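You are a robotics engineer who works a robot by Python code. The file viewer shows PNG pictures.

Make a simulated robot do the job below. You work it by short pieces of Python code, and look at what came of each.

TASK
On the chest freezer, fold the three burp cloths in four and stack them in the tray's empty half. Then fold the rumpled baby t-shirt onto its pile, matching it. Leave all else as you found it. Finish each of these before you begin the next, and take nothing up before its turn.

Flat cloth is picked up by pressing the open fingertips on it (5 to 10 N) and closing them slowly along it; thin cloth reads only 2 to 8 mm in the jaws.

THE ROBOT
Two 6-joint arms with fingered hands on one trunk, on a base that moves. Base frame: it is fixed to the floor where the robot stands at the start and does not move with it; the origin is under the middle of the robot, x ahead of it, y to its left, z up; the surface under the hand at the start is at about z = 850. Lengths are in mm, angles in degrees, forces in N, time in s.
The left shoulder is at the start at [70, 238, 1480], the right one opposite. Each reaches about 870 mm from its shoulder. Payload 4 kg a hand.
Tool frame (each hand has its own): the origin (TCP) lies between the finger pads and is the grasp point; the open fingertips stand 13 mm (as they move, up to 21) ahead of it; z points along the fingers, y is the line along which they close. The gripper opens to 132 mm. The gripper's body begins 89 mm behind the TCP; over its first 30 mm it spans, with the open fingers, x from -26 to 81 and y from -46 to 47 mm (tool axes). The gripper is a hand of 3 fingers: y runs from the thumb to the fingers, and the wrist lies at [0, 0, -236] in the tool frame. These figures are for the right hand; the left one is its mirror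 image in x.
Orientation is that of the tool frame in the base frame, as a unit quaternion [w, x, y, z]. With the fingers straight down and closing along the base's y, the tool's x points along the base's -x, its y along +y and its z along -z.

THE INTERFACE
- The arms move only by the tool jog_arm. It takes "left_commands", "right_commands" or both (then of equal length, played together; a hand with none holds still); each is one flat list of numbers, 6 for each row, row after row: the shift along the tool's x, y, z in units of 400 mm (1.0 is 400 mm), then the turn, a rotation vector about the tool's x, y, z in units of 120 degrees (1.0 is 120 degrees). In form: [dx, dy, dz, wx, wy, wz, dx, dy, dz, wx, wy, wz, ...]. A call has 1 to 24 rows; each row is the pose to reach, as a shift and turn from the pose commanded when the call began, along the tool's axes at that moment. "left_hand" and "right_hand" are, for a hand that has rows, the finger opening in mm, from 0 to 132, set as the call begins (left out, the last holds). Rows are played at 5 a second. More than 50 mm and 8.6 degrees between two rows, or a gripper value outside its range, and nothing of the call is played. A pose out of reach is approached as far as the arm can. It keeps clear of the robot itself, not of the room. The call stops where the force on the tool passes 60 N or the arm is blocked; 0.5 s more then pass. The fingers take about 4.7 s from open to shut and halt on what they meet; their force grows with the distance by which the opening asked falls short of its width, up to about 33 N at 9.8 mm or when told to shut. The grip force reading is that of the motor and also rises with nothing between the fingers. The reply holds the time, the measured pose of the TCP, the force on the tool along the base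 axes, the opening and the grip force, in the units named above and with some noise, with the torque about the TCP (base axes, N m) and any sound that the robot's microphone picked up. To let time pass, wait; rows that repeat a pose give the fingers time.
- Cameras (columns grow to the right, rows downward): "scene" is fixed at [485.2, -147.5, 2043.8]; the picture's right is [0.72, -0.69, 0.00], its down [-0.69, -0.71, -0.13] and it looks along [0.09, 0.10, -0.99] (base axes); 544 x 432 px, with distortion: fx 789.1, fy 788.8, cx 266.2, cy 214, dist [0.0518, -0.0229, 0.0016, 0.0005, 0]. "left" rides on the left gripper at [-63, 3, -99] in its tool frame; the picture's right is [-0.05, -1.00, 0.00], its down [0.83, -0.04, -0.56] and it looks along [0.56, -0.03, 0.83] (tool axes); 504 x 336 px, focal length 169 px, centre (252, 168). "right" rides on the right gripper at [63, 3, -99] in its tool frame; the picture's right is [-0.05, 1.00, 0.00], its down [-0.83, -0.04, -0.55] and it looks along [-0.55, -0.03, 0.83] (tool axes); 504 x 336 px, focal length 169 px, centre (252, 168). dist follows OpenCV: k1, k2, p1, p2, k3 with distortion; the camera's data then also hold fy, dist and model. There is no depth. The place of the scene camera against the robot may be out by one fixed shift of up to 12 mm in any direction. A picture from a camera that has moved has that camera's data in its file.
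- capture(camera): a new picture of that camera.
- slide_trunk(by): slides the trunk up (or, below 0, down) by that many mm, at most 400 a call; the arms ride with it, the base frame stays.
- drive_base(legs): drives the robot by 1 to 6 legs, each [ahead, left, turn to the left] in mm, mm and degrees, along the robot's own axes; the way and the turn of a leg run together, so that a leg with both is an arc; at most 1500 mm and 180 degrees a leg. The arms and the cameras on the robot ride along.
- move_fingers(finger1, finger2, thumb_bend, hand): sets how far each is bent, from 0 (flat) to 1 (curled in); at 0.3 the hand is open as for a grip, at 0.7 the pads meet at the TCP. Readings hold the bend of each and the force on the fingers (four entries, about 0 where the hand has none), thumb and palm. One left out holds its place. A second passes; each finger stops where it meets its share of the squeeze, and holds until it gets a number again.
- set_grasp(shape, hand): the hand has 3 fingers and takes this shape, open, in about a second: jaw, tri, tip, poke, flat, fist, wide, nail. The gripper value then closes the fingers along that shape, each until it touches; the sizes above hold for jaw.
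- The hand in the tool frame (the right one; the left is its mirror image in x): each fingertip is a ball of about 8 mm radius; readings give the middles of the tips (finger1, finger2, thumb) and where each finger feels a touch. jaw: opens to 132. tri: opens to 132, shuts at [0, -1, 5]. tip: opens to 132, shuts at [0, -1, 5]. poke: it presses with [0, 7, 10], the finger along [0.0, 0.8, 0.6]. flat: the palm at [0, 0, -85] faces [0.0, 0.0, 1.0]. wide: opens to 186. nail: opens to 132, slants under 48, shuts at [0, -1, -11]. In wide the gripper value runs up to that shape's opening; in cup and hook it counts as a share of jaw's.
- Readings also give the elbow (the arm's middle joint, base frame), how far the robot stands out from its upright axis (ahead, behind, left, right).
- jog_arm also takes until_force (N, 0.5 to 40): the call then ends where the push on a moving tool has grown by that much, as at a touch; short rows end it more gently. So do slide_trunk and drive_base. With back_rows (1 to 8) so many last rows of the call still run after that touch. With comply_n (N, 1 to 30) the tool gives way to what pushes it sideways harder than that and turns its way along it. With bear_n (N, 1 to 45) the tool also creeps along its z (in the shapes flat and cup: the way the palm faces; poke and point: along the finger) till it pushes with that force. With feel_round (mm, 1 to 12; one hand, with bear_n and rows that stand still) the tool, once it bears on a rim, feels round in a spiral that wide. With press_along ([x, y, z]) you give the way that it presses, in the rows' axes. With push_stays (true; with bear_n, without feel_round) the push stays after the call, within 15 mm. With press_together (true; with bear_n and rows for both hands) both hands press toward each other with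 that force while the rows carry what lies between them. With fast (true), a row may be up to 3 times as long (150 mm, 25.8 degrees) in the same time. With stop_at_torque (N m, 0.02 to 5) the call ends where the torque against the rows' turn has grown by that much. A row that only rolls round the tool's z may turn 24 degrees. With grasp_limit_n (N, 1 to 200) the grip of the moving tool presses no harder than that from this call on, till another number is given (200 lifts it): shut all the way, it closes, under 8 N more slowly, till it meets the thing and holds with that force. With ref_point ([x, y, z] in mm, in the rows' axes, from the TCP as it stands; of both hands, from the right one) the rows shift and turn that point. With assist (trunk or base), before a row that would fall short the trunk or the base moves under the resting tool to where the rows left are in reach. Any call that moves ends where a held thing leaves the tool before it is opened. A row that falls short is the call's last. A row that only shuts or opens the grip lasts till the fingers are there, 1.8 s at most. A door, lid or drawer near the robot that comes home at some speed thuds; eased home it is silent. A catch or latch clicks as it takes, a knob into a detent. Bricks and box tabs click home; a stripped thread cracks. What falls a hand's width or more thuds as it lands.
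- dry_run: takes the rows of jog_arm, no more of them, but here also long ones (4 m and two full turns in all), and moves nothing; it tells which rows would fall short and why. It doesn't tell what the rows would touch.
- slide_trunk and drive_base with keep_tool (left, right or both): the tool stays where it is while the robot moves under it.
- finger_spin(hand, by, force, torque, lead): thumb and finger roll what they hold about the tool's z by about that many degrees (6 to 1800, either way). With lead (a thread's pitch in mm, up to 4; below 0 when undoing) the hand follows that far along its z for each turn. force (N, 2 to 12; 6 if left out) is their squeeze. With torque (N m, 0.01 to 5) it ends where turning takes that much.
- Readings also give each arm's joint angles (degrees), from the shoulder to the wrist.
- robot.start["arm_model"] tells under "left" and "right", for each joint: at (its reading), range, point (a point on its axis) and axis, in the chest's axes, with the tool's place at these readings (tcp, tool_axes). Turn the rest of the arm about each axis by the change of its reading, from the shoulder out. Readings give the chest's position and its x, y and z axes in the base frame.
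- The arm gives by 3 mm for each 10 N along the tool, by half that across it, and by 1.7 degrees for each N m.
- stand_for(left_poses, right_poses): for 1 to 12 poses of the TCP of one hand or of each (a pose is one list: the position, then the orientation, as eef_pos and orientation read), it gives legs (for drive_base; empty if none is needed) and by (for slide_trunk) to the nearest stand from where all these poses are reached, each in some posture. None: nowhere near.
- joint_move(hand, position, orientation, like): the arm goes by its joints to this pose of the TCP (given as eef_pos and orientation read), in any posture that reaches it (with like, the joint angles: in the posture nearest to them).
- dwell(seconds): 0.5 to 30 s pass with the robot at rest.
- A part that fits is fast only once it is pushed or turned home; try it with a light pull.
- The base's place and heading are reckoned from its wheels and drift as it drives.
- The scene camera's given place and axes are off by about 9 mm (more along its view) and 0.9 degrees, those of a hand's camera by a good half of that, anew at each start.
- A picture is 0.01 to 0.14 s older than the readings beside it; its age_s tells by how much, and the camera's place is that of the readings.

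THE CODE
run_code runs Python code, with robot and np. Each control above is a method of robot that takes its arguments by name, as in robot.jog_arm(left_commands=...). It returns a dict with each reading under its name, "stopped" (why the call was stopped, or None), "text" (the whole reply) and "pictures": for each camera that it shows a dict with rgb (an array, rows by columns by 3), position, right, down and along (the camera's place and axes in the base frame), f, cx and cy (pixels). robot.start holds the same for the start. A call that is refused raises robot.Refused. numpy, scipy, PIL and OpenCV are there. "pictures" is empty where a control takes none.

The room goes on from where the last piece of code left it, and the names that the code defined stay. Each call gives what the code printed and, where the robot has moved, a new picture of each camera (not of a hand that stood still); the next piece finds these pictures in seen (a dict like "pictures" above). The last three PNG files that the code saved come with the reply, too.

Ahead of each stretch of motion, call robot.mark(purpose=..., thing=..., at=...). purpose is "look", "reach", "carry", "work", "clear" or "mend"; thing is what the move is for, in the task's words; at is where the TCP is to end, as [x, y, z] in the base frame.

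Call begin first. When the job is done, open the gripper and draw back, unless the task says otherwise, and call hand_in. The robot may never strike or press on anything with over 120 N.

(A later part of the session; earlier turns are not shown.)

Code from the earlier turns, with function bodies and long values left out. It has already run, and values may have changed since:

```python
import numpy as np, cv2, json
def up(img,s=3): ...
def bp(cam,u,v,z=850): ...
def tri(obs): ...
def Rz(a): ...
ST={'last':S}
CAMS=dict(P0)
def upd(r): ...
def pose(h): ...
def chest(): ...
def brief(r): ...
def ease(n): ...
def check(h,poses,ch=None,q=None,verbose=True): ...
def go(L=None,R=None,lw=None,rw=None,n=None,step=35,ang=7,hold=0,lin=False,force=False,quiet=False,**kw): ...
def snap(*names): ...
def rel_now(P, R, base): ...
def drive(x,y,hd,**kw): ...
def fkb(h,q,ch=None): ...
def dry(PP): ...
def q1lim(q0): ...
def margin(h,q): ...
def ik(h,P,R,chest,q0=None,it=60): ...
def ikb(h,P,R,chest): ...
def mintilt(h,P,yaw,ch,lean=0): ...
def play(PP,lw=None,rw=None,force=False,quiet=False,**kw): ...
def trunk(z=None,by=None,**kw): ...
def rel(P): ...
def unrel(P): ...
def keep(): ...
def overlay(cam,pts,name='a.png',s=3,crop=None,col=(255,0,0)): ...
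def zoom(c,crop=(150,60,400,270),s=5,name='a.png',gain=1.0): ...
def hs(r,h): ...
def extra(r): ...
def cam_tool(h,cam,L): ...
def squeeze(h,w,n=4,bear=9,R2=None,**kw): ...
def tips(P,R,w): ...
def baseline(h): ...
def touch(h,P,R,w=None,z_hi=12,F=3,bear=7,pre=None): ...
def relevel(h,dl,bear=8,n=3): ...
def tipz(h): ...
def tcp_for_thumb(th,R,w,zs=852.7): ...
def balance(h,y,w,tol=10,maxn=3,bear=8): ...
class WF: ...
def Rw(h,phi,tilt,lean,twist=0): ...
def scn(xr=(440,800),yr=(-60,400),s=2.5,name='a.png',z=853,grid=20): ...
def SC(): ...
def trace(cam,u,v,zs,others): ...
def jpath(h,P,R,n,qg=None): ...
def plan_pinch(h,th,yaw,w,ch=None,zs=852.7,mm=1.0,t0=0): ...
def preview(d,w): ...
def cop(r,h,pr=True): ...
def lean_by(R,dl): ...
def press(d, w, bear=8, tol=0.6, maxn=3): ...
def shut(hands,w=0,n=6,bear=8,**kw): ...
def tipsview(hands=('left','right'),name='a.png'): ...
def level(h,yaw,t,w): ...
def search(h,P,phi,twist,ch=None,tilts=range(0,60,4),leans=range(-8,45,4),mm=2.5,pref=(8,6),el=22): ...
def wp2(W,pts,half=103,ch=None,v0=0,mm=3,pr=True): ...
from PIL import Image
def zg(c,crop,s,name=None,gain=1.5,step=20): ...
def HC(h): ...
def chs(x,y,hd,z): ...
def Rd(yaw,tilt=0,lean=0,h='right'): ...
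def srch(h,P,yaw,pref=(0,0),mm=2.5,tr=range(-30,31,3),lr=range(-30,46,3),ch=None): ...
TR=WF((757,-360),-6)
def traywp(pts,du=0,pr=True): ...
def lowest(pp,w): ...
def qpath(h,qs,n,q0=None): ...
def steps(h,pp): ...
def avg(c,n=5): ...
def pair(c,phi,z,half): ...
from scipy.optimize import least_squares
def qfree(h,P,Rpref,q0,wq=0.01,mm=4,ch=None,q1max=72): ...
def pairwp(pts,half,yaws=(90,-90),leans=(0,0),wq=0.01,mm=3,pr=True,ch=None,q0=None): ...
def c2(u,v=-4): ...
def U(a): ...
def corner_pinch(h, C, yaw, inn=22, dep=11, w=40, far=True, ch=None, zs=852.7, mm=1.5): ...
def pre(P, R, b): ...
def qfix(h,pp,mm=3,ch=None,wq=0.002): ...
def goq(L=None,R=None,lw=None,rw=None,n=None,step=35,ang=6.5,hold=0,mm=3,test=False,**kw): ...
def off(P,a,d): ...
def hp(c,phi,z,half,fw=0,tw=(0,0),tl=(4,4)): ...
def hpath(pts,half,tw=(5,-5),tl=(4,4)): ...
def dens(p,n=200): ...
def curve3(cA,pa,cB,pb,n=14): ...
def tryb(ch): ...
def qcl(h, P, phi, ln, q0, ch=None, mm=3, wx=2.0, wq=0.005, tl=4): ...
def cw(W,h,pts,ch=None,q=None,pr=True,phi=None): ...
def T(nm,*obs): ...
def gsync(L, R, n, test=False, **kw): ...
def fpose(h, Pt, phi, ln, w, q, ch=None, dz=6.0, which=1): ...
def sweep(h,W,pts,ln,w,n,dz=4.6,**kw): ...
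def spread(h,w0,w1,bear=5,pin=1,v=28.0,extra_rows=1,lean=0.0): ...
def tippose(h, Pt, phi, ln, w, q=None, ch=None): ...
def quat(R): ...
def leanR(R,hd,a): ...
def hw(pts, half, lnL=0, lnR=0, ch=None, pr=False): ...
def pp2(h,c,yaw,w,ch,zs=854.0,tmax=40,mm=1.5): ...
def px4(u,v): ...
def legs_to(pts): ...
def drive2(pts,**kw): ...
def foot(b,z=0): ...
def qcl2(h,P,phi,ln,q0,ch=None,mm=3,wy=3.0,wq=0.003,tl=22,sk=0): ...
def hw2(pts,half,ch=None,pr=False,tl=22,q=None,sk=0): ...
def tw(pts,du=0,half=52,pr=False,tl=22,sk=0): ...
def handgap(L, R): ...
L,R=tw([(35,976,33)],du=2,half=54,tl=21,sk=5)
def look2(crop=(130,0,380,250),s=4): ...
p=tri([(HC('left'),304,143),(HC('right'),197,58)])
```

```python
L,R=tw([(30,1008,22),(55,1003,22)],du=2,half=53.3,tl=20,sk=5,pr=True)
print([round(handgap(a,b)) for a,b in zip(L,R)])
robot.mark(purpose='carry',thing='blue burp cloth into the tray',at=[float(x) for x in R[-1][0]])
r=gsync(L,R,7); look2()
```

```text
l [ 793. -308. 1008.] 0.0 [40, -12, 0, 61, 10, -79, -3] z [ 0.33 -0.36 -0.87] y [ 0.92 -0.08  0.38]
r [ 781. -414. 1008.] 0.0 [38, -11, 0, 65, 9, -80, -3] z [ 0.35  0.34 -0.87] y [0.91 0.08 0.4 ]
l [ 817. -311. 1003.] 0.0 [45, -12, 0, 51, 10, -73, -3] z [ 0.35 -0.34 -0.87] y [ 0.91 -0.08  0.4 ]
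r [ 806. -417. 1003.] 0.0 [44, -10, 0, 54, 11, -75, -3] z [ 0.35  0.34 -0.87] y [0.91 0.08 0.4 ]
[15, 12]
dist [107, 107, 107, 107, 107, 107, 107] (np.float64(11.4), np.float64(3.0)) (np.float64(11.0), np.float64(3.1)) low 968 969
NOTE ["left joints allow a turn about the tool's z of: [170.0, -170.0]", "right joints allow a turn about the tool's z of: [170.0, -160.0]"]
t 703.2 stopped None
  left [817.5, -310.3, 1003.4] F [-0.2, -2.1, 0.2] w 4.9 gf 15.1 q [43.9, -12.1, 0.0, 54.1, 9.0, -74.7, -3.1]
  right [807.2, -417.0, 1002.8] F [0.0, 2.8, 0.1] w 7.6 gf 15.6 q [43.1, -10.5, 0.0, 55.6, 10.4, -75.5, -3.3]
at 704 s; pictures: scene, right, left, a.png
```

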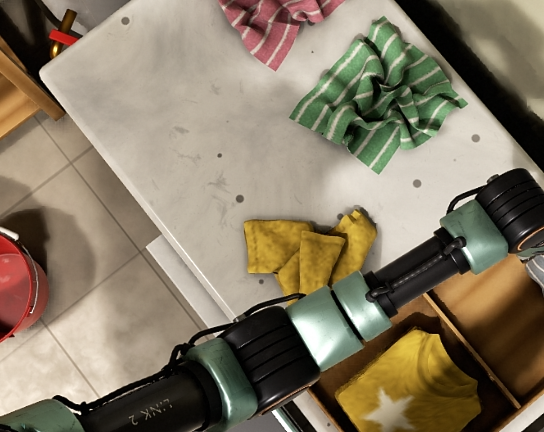

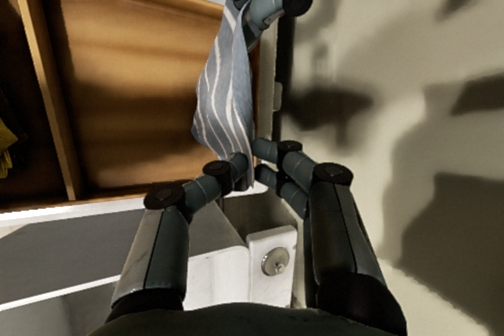

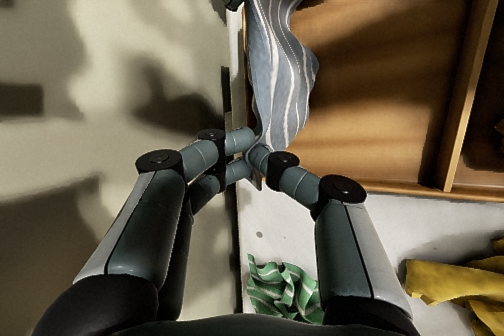

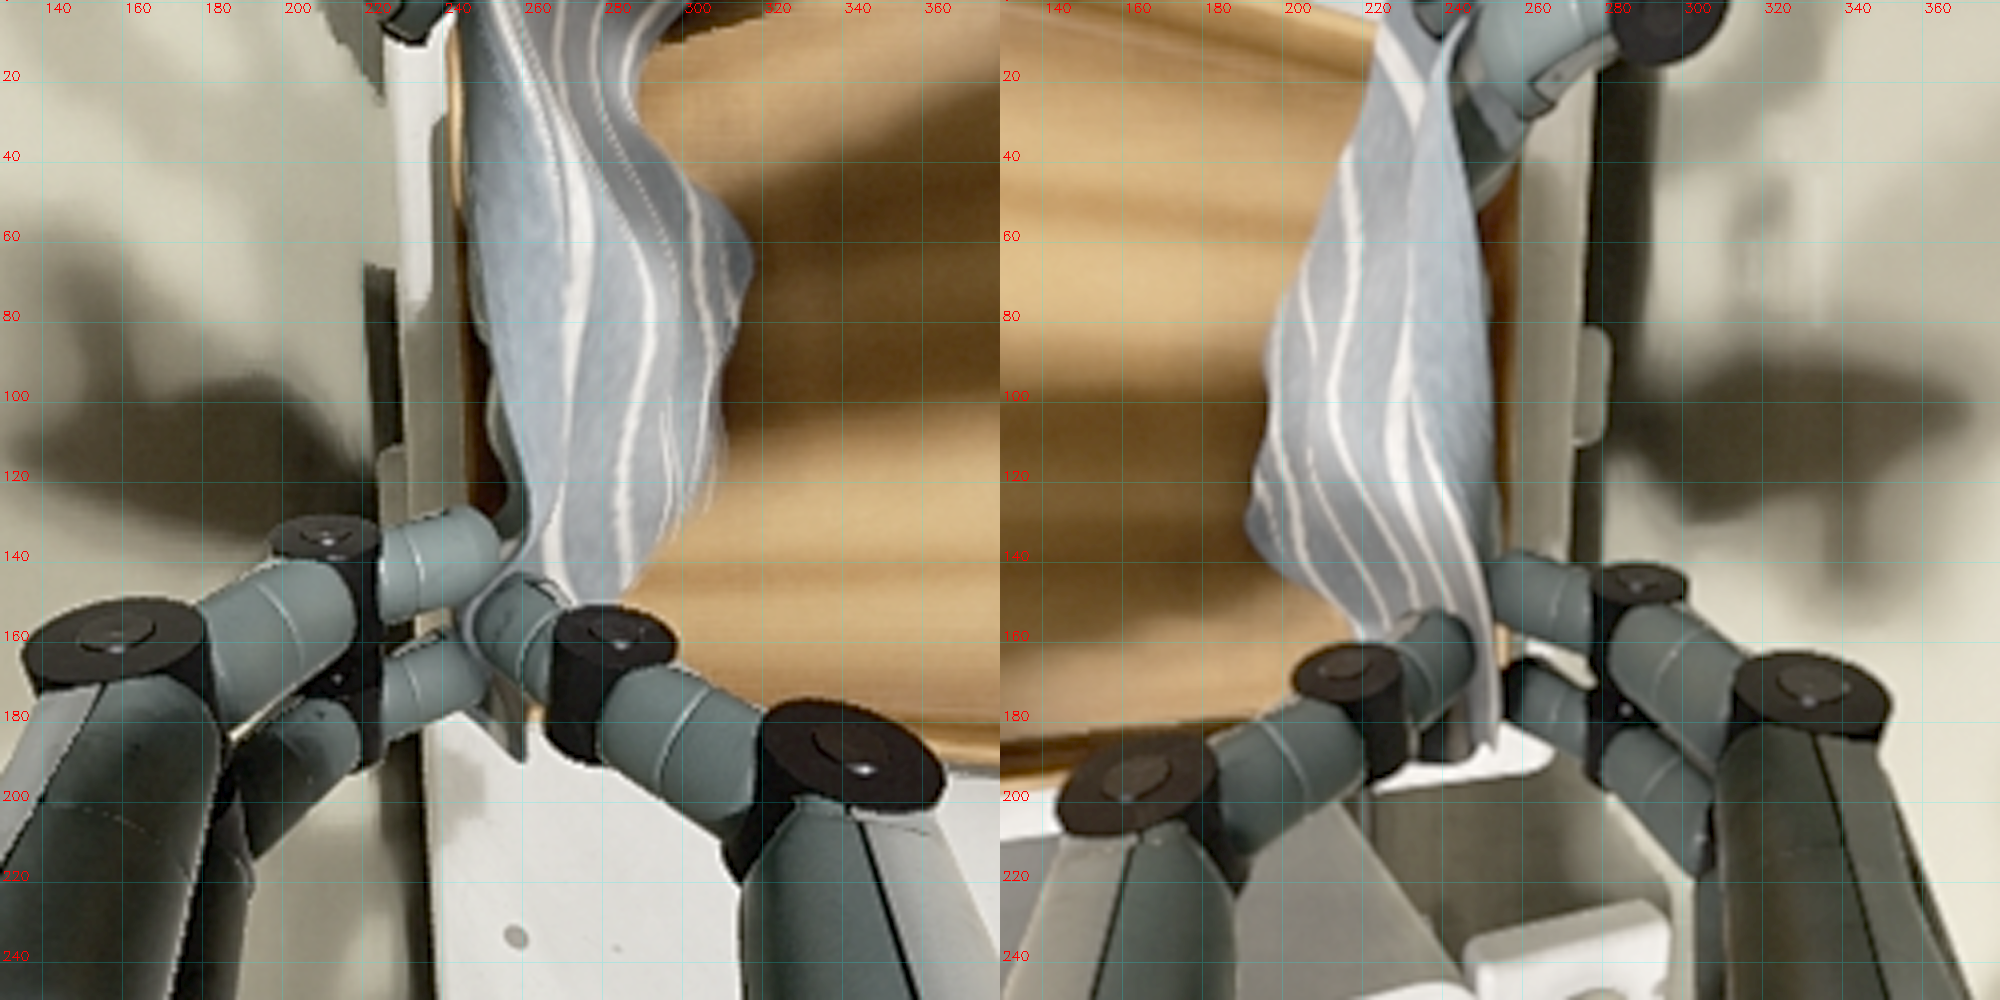

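```python
def TT(a,b): 
    p,e=tri([(HC('left'),*a),(HC('right'),*b)]); return TR.inv(p).round(),np.round(e,1)
print(TT((318,65),(191,130)))
for h,uvs in (('left',[(318,65),(289,22),(298,2),(310,110),(300,130),(286,148)]),('right',[(191,130),(195,90),(205,60),(215,35),(222,15),(215,155)])):
    for uv in uvs: print(h,uv,[np.round(TR.inv(bp(HC(h),*uv,z))).tolist() for z in (870,890,920)])
```

```text
(array([ 24., -32., 874.]), array([1.9, 1.9]))
left (318, 65) [[23.0, -33.0, 870.0], [22.0, -28.0, 890.0], [20.0, -20.0, 920.0]]
left (289, 22) [[59.0, -85.0, 870.0], [55.0, -76.0, 890.0], [48.0, -61.0, 920.0]]
left (298, 2) [[49.0, -103.0, 870.0], [45.0, -92.0, 890.0], [40.0, -75.0, 920.0]]
left (310, 110) [[30.0, 19.0, 870.0], [28.0, 19.0, 890.0], [25.0, 21.0, 920.0]]
left (300, 130) [[41.0, 44.0, 870.0], [39.0, 43.0, 890.0], [34.0, 41.0, 920.0]]
left (286, 148) [[60.0, 69.0, 870.0], [56.0, 66.0, 890.0], [49.0, 61.0, 920.0]]
right (191, 130) [[27.0, -32.0, 870.0], [25.0, -32.0, 890.0], [23.0, -31.0, 920.0]]
right (195, 90) [[34.0, 17.0, 870.0], [32.0, 13.0, 890.0], [29.0, 8.0, 920.0]]
right (205, 60) [[47.0, 52.0, 870.0], [44.0, 46.0, 890.0], [40.0, 36.0, 920.0]]
right (215, 35) [[60.0, 82.0, 870.0], [56.0, 73.0, 890.0], [50.0, 59.0, 920.0]]
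right (222, 15) [[69.0, 104.0, 870.0], [64.0, 93.0, 890.0], [57.0, 77.0, 920.0]]
right (215, 155) [[57.0, -66.0, 870.0], [53.0, -63.0, 890.0], [47.0, -58.0, 920.0]]
at 704 s; pictures: none, as the robot has not moved
```

```python
L,R=tw([(82,994,28),(70,984,30),(42,973,32),(10,946,32),(-28,912,30)],du=6,half=53.3,tl=21,sk=5,pr=False)
print([round(handgap(a,b)) for a,b in zip(L,R)])
robot.mark(purpose='carry',thing='blue burp cloth into the tray',at=[float(x) for x in R[-1][0]])
r=gsync(L,R,16); look2((110,0,400,290),3)
```

```text
[16, 16, 24, 39, 51]
dist [107, 107, 107, 107, 107, 107, 107, 107, 107, 107, 107, 107, 107, 107, 107, 107] (np.float64(13.1), np.float64(1.9)) (np.float64(13.2), np.float64(1.9)) low 896 896
NOTE ["left joints allow a turn about the tool's z of: [150.0, -180.0]", "right joints allow a turn about the tool's z of: [180.0, -150.0]"]
t 707.6 stopped None
  left [734.7, -297.5, 912.0] F [0.4, -1.9, 0.3] w 4.9 gf 15.0 q [24.0, -8.1, 0.0, 67.1, 24.3, -69.0, -15.3]
  right [723.4, -404.1, 912.0] F [0.5, 2.8, 0.1] w 7.6 gf 15.5 q [22.4, -8.1, 0.0, 69.5, 22.9, -68.3, -13.8]
at 708 s; pictures: scene, right, left, a.png
```

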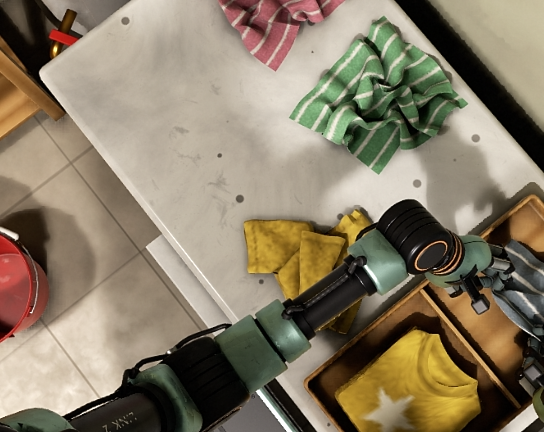

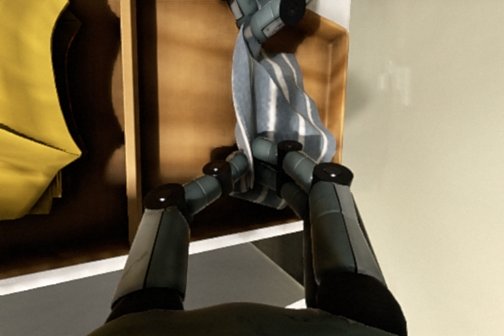

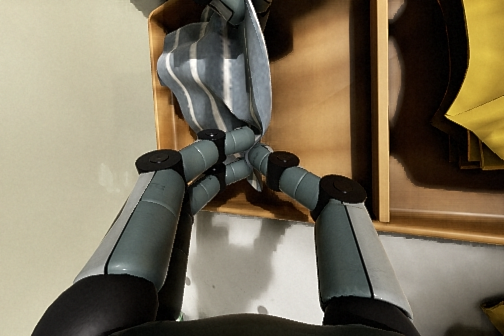

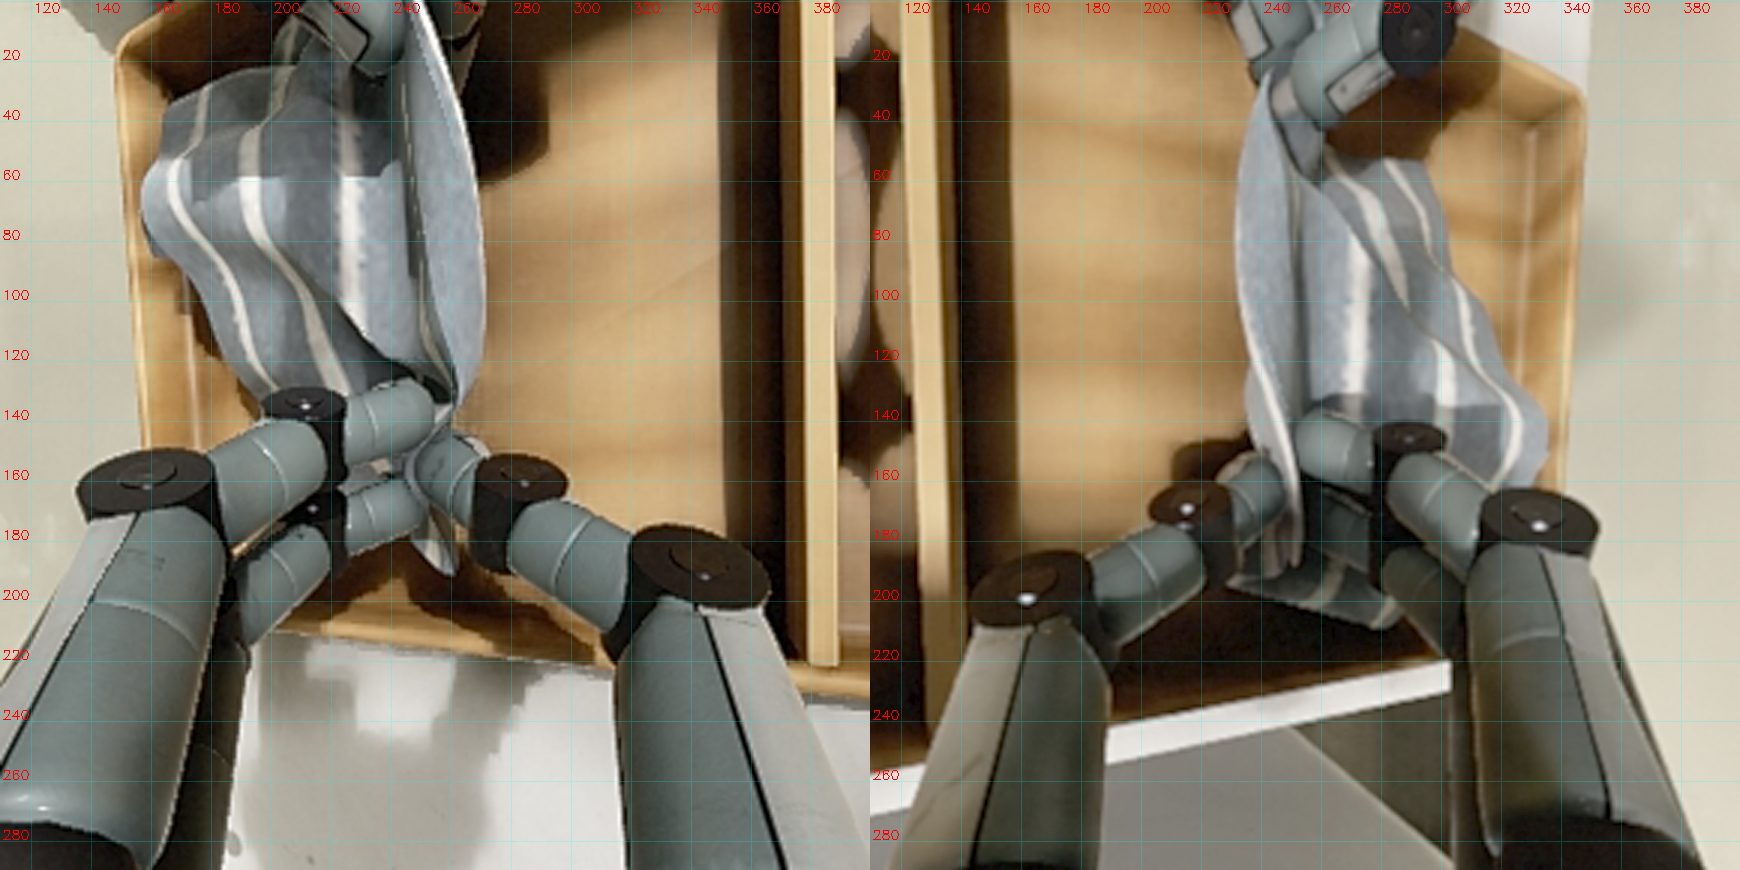

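```python
for bx,bz in [(50,1400),(30,1400),(30,1365),(10,1365),(30,1330)]:
    by=-360+6+(757-bx)*np.tan(np.radians(6))
    ch2=chs(bx,by,-6,bz); print('base',bx,round(by),bz)
    q={'left':np.array([30,-10,0,70,15,-70,5.]),'right':np.array([30,-10,0,70,15,-70,5.])}
    for v,z,ln in [(75,990,35),(10,946,32),(-65,880,28)]:
        P=TR.p(v,6,z); qq,p,r_=qcl2('left',pair(P,-6,z,53)[0],-6,ln,q['left'],ch2,tl=18,sk=0); q['left']=qq
        print('  ',v,qq.round().astype(int).tolist(),(Rz(6)@r_[:,2]).round(2),round(np.linalg.norm(p-pair(P,-6,z,53)[0]),1))
```

```text
base 50 -280 1400
   75 [54, -11, 0, 28, 11, -44, -5] [ 0.58 -0.3  -0.75] 0.0
   10 [38, -12, 0, 49, 8, -56, -3] [ 0.5  -0.31 -0.81] 0.0
   -65 [29, -9, 0, 55, 17, -61, -8] [ 0.36 -0.41 -0.83] 0.1
base 30 -278 1400
   75 [51, -11, 0, 28, 8, -30, -6] [ 0.73 -0.26 -0.63] 0.3
   10 [45, -11, 0, 38, 9, -51, -3] [ 0.5  -0.31 -0.81] 0.0
   -65 [32, -10, 0, 50, 13, -57, -6] [ 0.4  -0.37 -0.84] 0.0
base 30 -278 1365
   75 [56, -11, 0, 28, 10, -43, -4] [ 0.63 -0.29 -0.72] 0.1
   10 [43, -12, 0, 47, 8, -59, -2] [ 0.5  -0.31 -0.81] 0.0
   -65 [32, -10, 0, 57, 14, -64, -5] [ 0.38 -0.39 -0.84] 0.0
base 10 -275 1365
   75 [53, -12, 0, 28, 7, -29, -6] [ 0.77 -0.26 -0.58] 0.5
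   10 [50, -11, 0, 35, 10, -53, -2] [ 0.5  -0.31 -0.81] 0.0
   -65 [35, -11, 0, 51, 11, -60, -4] [ 0.42 -0.34 -0.84] 0.0
base 30 -278 1330
   75 [61, -11, 0, 28, 10, -52, -2] [ 0.57 -0.31 -0.77] 0.0
   10 [43, -12, 0, 54, 7, -65, 0] [ 0.5  -0.31 -0.81] 0.0
   -65 [32, -10, 0, 63, 15, -71, -3] [ 0.37 -0.41 -0.83] 0.0
at 708 s; pictures: none, as the robot has not moved
```

```python
robot.mark(purpose='mend',thing='blue burp cloth: hang it flat again',at=[800,-412,1003])
L,R=tw([(5,960,32),(40,1003,32)],du=6,half=52.8,tl=20,sk=2)
r=gsync(L,R,7)
drive(30,-278,-6,keep_tool='both'); trunk(1365,keep_tool='both')
L,R=tw([(45,1003,30)],du=6,half=52.8,tl=17,sk=0,pr=True); print(handgap(L[0],R[0]))
r=gsync(L,R,3); look2()
```

```text
dist [107, 106, 106, 105, 105, 105, 106] (np.float64(20.3), np.float64(1.5)) (np.float64(20.3), np.float64(1.6)) low 905 905
NOTE ["left joints allow a turn about the tool's z of: [160.0, -170.0]", "right joints allow a turn about the tool's z of: [170.0, -160.0]"]
t 709.4 stopped None
  left [803.3, -306.2, 1003.3] F [0.1, -1.1, 0.2] w 4.9 gf 15.0 q [34.6, -11.2, 0.0, 66.8, 14.0, -72.2, -5.6]
  right [792.5, -411.3, 1003.1] F [0.2, 1.9, -0.2] w 7.6 gf 15.3 q [33.4, -10.9, 0.0, 68.8, 12.8, -72.1, -5.0]
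t 711.9 stopped None
  left [807.5, -306.6, 1002.2] F [0.2, -0.8, 0.0] w 4.9 gf 14.8 q [58.4, -7.9, 0.0, 24.9, 21.1, -54.1, -10.7]
  right [796.9, -411.7, 1001.6] F [0.1, 1.9, -0.3] w 7.6 gf 14.7 q [58.9, -8.8, 0.0, 23.7, 19.7, -52.7, -10.0]
[32.1, -277.9, -6.0] [37.1, -281.5, 1399.6]
chest [36.0, -281.3, 1364.7] None
l [ 808. -306. 1003.] 0.0 [56, -11, 0, 35, 8, -61, 1] z [ 0.48 -0.29 -0.83] y [ 0.87 -0.    0.5 ]
r [ 797. -411. 1003.] 0.0 [57, -11, 0, 34, 8, -60, 1] z [ 0.48  0.29 -0.83] y [0.87 0.   0.5 ]
2.9792017097765497
dist [106, 106, 106] (np.float64(0.9), np.float64(2.9)) (np.float64(0.7), np.float64(2.6)) low 986 986
NOTE ["left joints allow a turn about the tool's z of: [170.0, -170.0]", "right joints allow a turn about the tool's z of: [170.0, -170.0]"]
t 715.2 stopped None
  left [806.6, -306.4, 1002.7] F [0.5, -1.5, 0.2] w 4.9 gf 15.2 q [54.3, -11.0, 0.0, 39.8, 7.9, -62.8, 0.9]
  right [795.4, -411.7, 1002.3] F [0.2, 1.8, -0.3] w 7.6 gf 15.3 q [55.2, -11.7, 0.0, 38.0, 7.3, -62.1, 1.3]
at 716 s; pictures: scene, right, left, a.png
```

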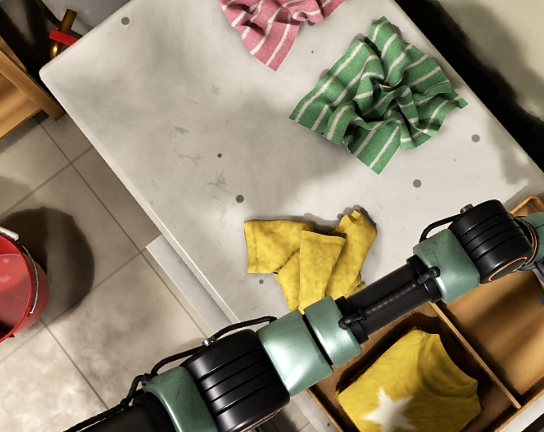

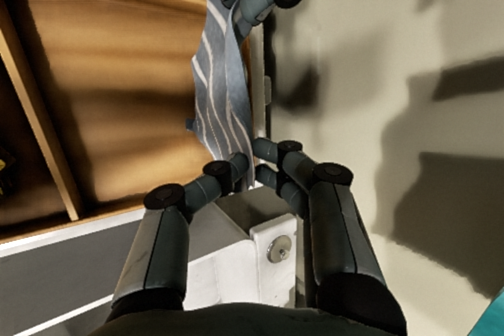

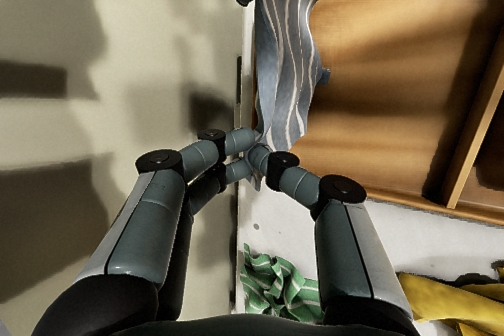

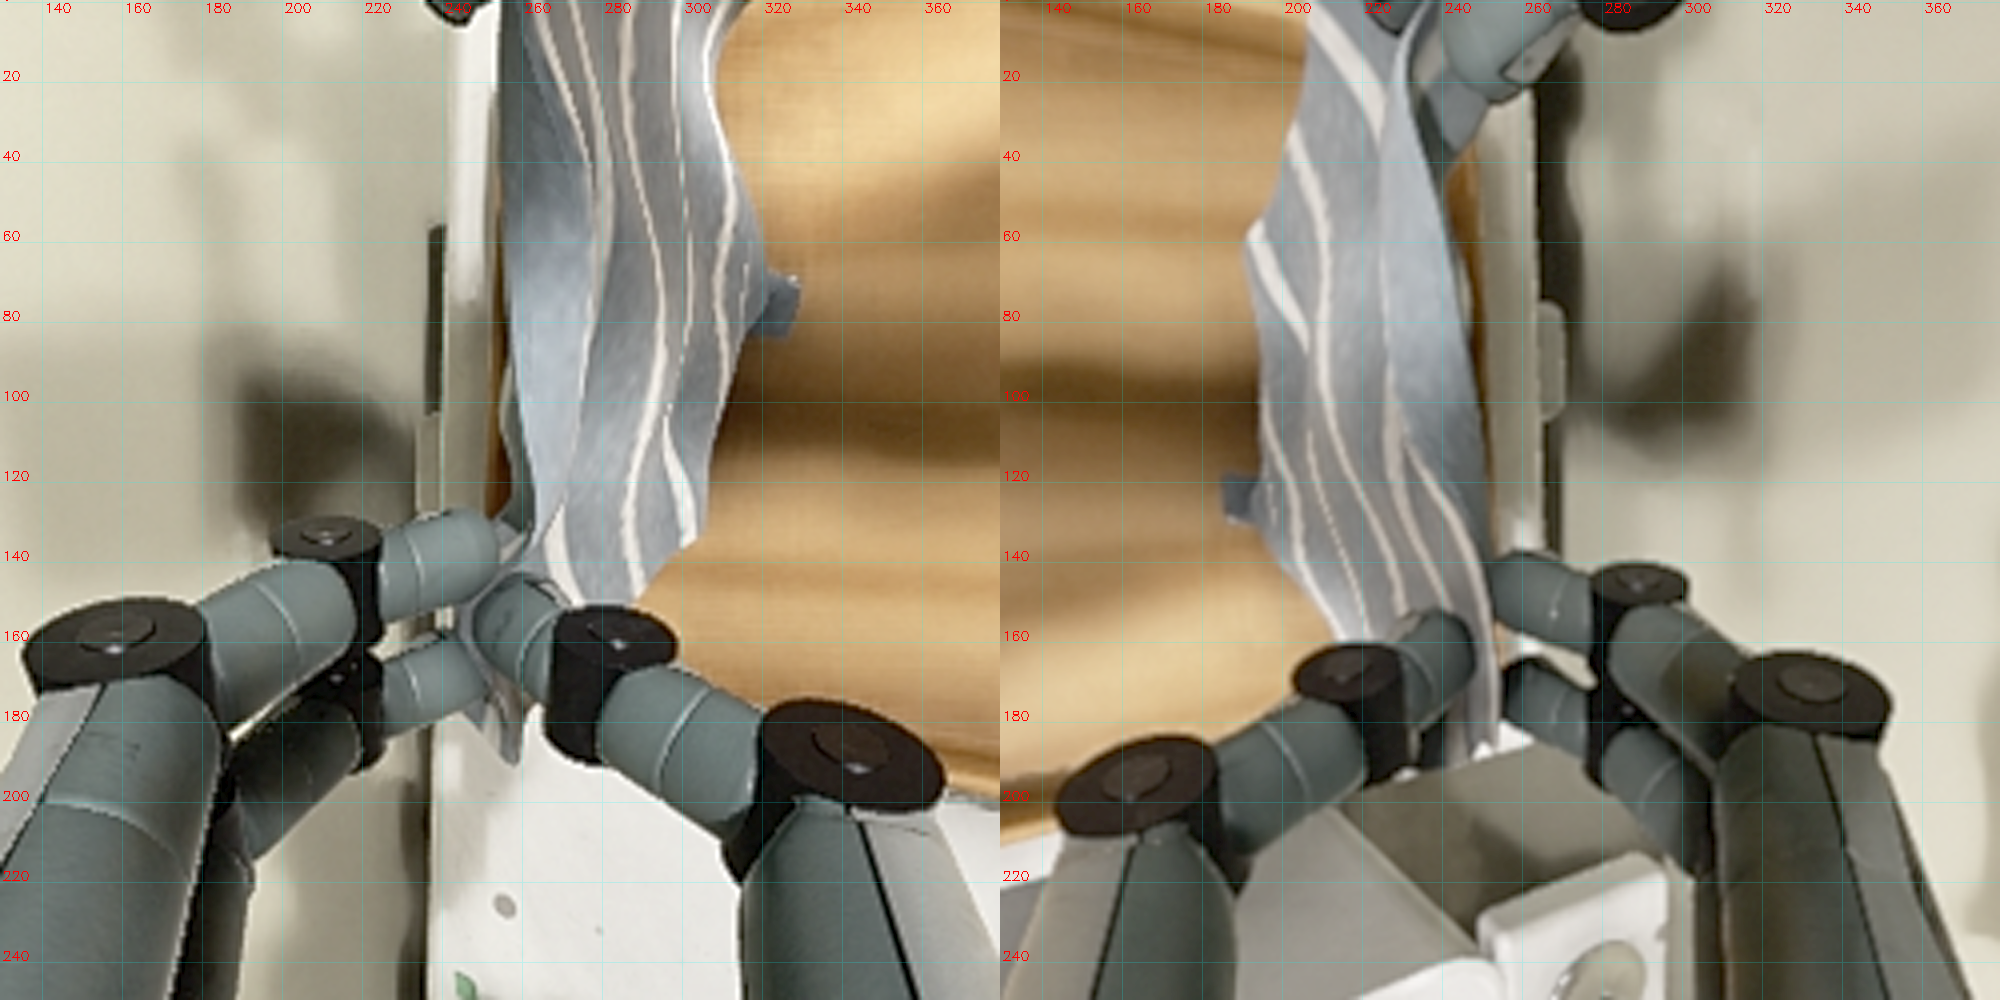

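```python
print(TT((329,71),(185,129)),TT((327,83),(185,119)),TT((304,132),(192,58)))
avg('left',6);avg('right',6)
a=zg(CAMS['left'],(240,0,350,200),6,None,1.6); b_=zg(CAMS['right'],(170,0,280,200),6,None,1.8)
Image.fromarray(np.hstack([a,b_])).save('a.png')
```

```text
(array([ 26., -27., 852.]), array([0.9, 0.9])) (array([ 27., -14., 848.]), array([1.8, 1.8])) (array([ 37.,  47., 894.]), array([1., 1.]))
at 716 s; pictures: a.png
```

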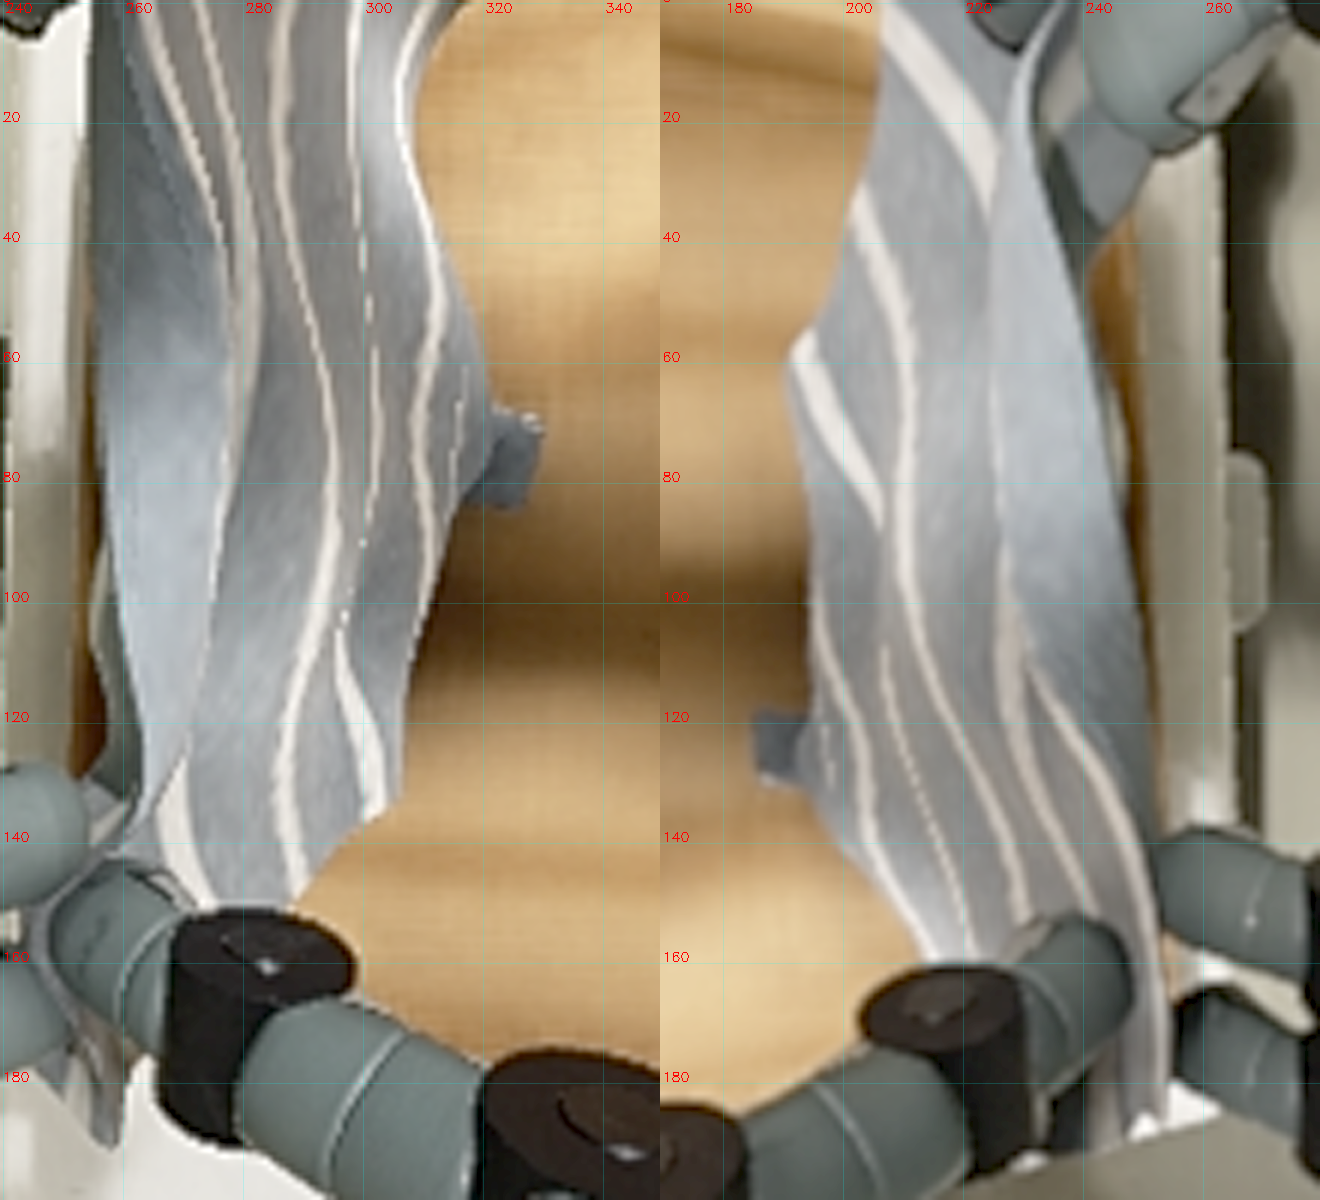

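```python
b=ST['last']['robot x, y, heading']
c1=np.array(b[:2])+U(b[2])[:2]*700; c2=np.array(b[:2])+U(b[2])[:2]*590
L,R=hw2([(c1+U(b[2])[:2]*50,b[2],1075,25),(c2,b[2],1110,5)],52.5,pr=True,tl=22)
robot.mark(purpose='mend',thing='blue burp cloth back to the free lid',at=[620,120,1110])
r=gsync(L,R,9)
r=drive2([(60,-175,10),(88,-76,27.5)])
look2()
```

```text
l [ 783. -304. 1075.] 0.0 [56, -10, 0, 50, 14, -80, 3] z [ 0.39 -0.37 -0.84] y [ 0.91 -0.    0.42]
r [ 773. -408. 1075.] 0.0 [56, -10, 0, 49, 13, -79, 3] z [ 0.39  0.37 -0.84] y [0.91 0.   0.42]
l [ 624. -287. 1110.] 0.1 [35, -11, 0, 95, 21, -112, 13] z [ 0.22 -0.5  -0.84] y [0.97 0.   0.25]
r [ 613. -392. 1110.] 0.1 [36, -11, 0, 93, 22, -112, 13] z [ 0.2   0.52 -0.83] y [0.97 0.01 0.24]
dist [106, 105, 105, 105, 105, 105, 105, 105, 105] (np.float64(33.9), np.float64(2.7)) (np.float64(33.9), np.float64(2.9)) low 1007 1007
NOTE ["left joints allow a turn about the tool's z of: [180.0, -160.0]", "right joints allow a turn about the tool's z of: [160.0, -180.0]"]
t 718.6 stopped None
  left [624.8, -287.5, 1111.0] F [0.3, -0.6, 0.4] w 4.9 gf 14.9 q [35.4, -11.2, 0.0, 95.6, 21.4, -112.5, 13.2]
  right [613.3, -392.0, 1110.9] F [0.5, 1.2, -0.6] w 7.6 gf 15.4 q [36.1, -11.6, 0.0, 93.9, 22.4, -112.6, 12.6]
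t 721.7 stopped None
  left [587.5, 239.0, 1111.4] F [0.0, -0.6, 0.3] w 4.6 gf 15.2 q [35.6, -11.2, 0.0, 95.4, 21.3, -112.7, 13.2]
  right [635.0, 145.2, 1111.2] F [-0.6, 1.3, -0.5] w 7.6 gf 15.0 q [36.0, -11.7, 0.0, 94.0, 22.3, -112.6, 12.6]
[88.4, -82.4, 27.3] [91.0, -79.9, 1364.8] []
at 722 s; pictures: scene, right, left, a.png
```

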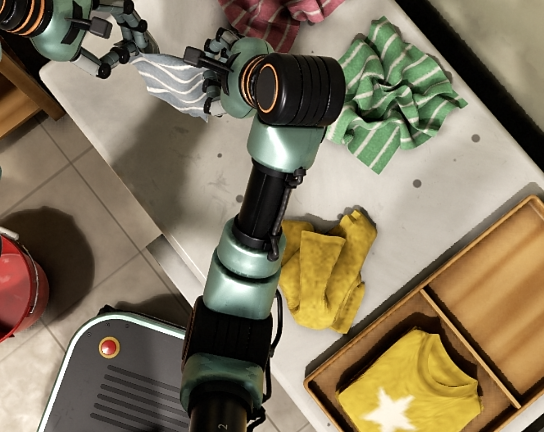

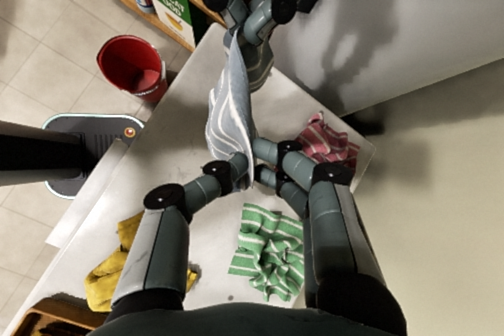

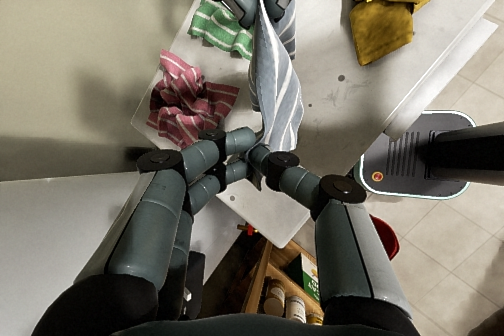

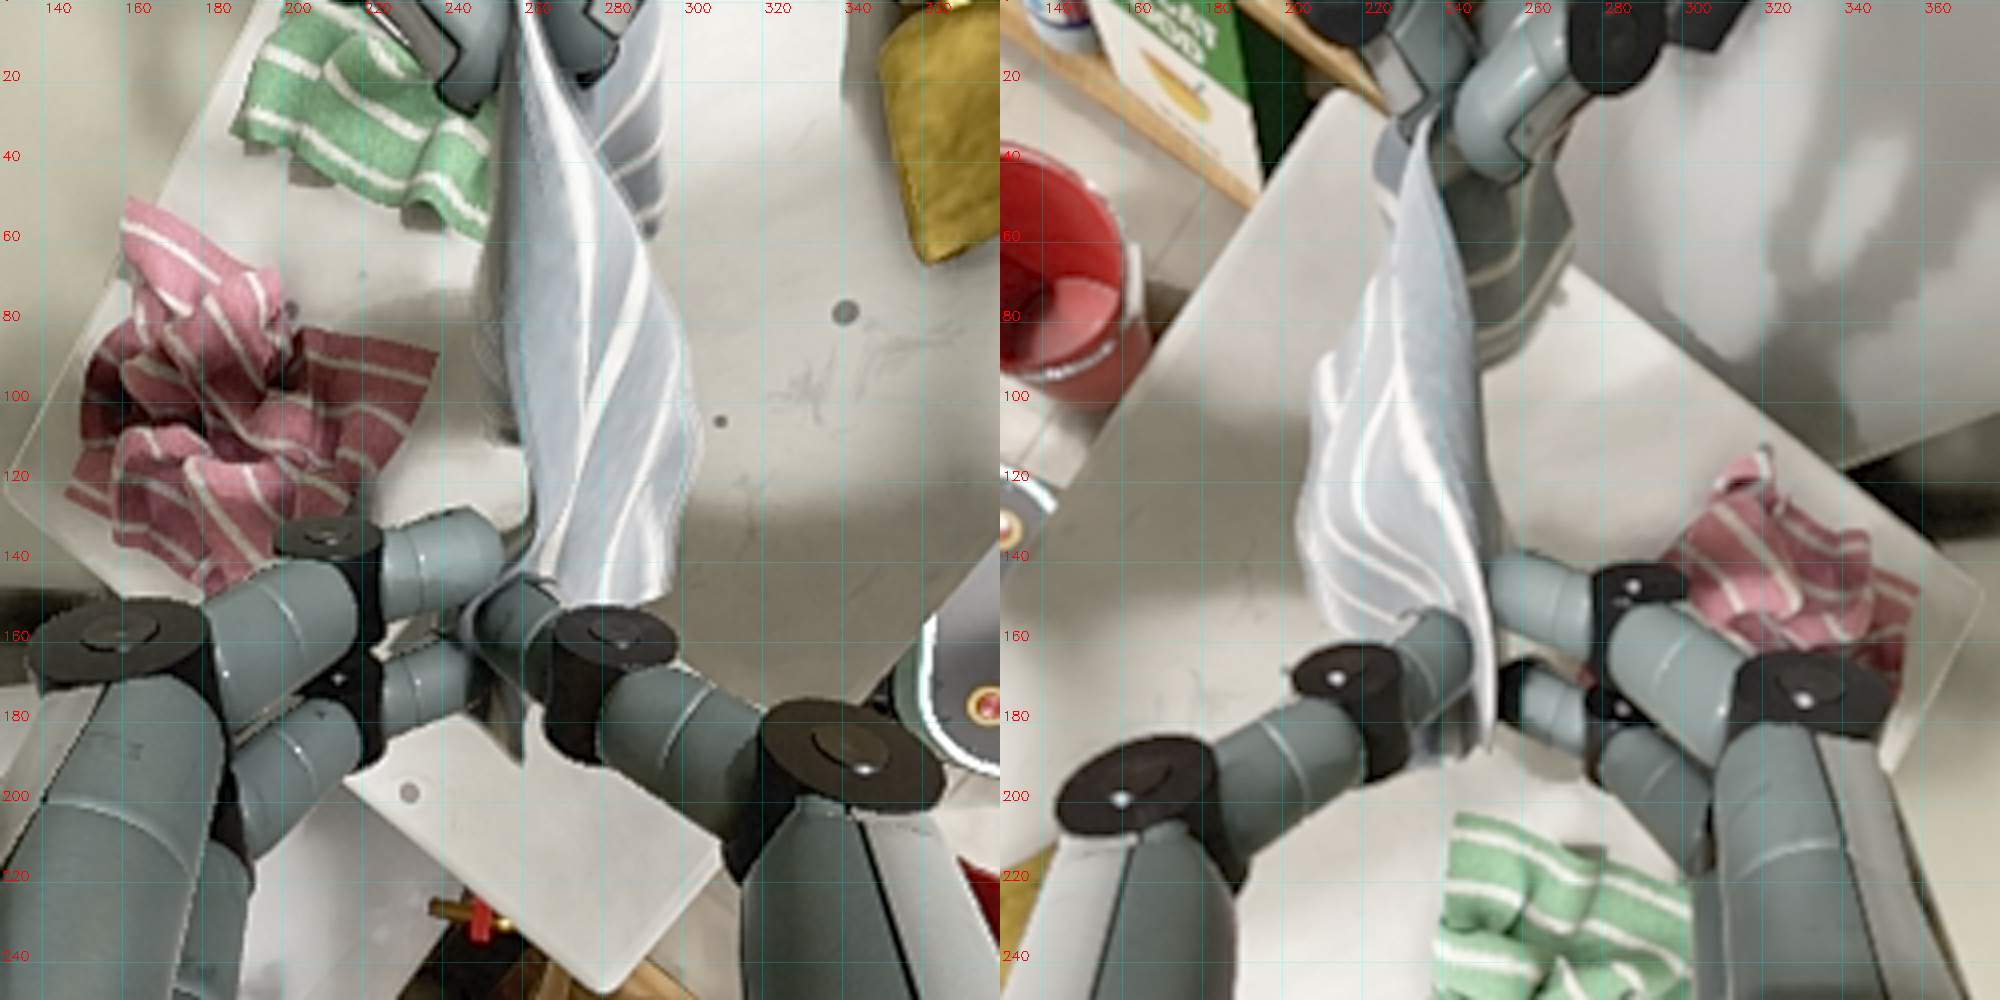

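```python
hd=27.3
trunk(1400)
L=cw(WF((0,0),0),'left',[(590,205,1190-853,0,hd)],pr=True); 
c3=np.array([590,205])-U(hd+90)[:2]*52.5
L,R=hw2([(c3,hd,1190,0)],52.5,pr=True,tl=25)
robot.mark(purpose='mend',thing='blue burp cloth: unfold it',at=[590,205,1190])
r=gsync(L,R,4)
P,Rr=pose('right')
r=upd(robot.jog_arm(right_commands=[0.0]*6*3,right_hand=30.0)); brief(r)
q,p,r_=qcl2('right',np.array([640,-10,1130.]),hd,0,ST['last']['right_joint angles'],tl=35); print(q.round(),p.round(),r_[:,2].round(2))
robot.mark(purpose='clear',thing='blue burp cloth',at=[640,-10,1130])
goq(R=[(P-Rr[:,2]*25+[10,-20,0],Rr),(p,r_)],rw=46)
avg('right',3); Image.fromarray(up(CAMS['right']['rgb'],3)).save('a.png')
```

```text
chest [91.5, -79.9, 1399.9] None
l [ 590.  205. 1190.] 1.5 [36, -12, 0, 98, 29, -113, 15] z [ 0.48 -0.45 -0.75] x [-0.17  0.79 -0.59]
l [ 590.  205. 1190.] 0.1 [37, -11, 0, 97, 33, -112, 18] z [ 0.2  -0.65 -0.73] y [0.97 0.   0.26]
r [ 638.  112. 1190.] 0.1 [37, -1, 0, 98, 44, -112, 20] z [ 0.2   0.65 -0.73] y [ 0.96 -0.    0.26]
dist [105, 105, 105, 105] (np.float64(16.6), np.float64(3.2)) (np.float64(16.6), np.float64(3.5)) low 1139 1139
NOTE ["left joints allow a turn about the tool's z of: [190.0, -150.0]", "right joints allow a turn about the tool's z of: [150.0, -190.0]"]
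t 726.0 stopped None
  left [589.6, 204.4, 1189.9] F [0.7, -1.0, 0.5] w 3.4 gf 14.4 q [36.3, -11.1, 0.0, 98.5, 32.7, -112.8, 18.7]
  right [638.2, 110.6, 1190.4] F [-1.1, 2.5, -0.6] w 7.6 gf 15.2 q [36.6, -0.8, 0.0, 99.1, 44.0, -112.6, 20.8]
t 727.5 stopped None
  left [589.4, 205.1, 1189.6] F [-0.1, 0.0, 0.1] w 3.4 gf 15.2 q [36.3, -11.0, 0.0, 98.5, 32.8, -112.8, 18.6]
  right [638.3, 110.5, 1190.5] F [-0.2, 1.2, -0.4] w 30.2 gf 0.0 q [36.6, -0.7, 0.0, 99.1, 44.1, -112.6, 20.8]
[  28.   19.    0.  100.   63. -112.   23.] [ 640.  -10. 1130.] [-0.22  0.59 -0.78]
right dev max 2 end 0 (np.float64(39.9), np.float64(3.7))
NOTE ["right joints allow a turn about the tool's z of: [140.0, -190.0]"]
t 729.2 stopped None
  left [589.7, 204.4, 1189.7] F [0.0, 0.2, -0.1] w 3.4 gf 15.0 q [36.3, -11.0, 0.0, 98.4, 32.8, -112.7, 18.6]
  right [640.9, -10.3, 1129.8] F [0.1, 1.6, -0.4] w 45.8 gf 0.1 q [27.6, 19.6, 0.0, 100.3, 63.8, -111.9, 23.3]
at 730 s; pictures: scene, right, left, a.png
```

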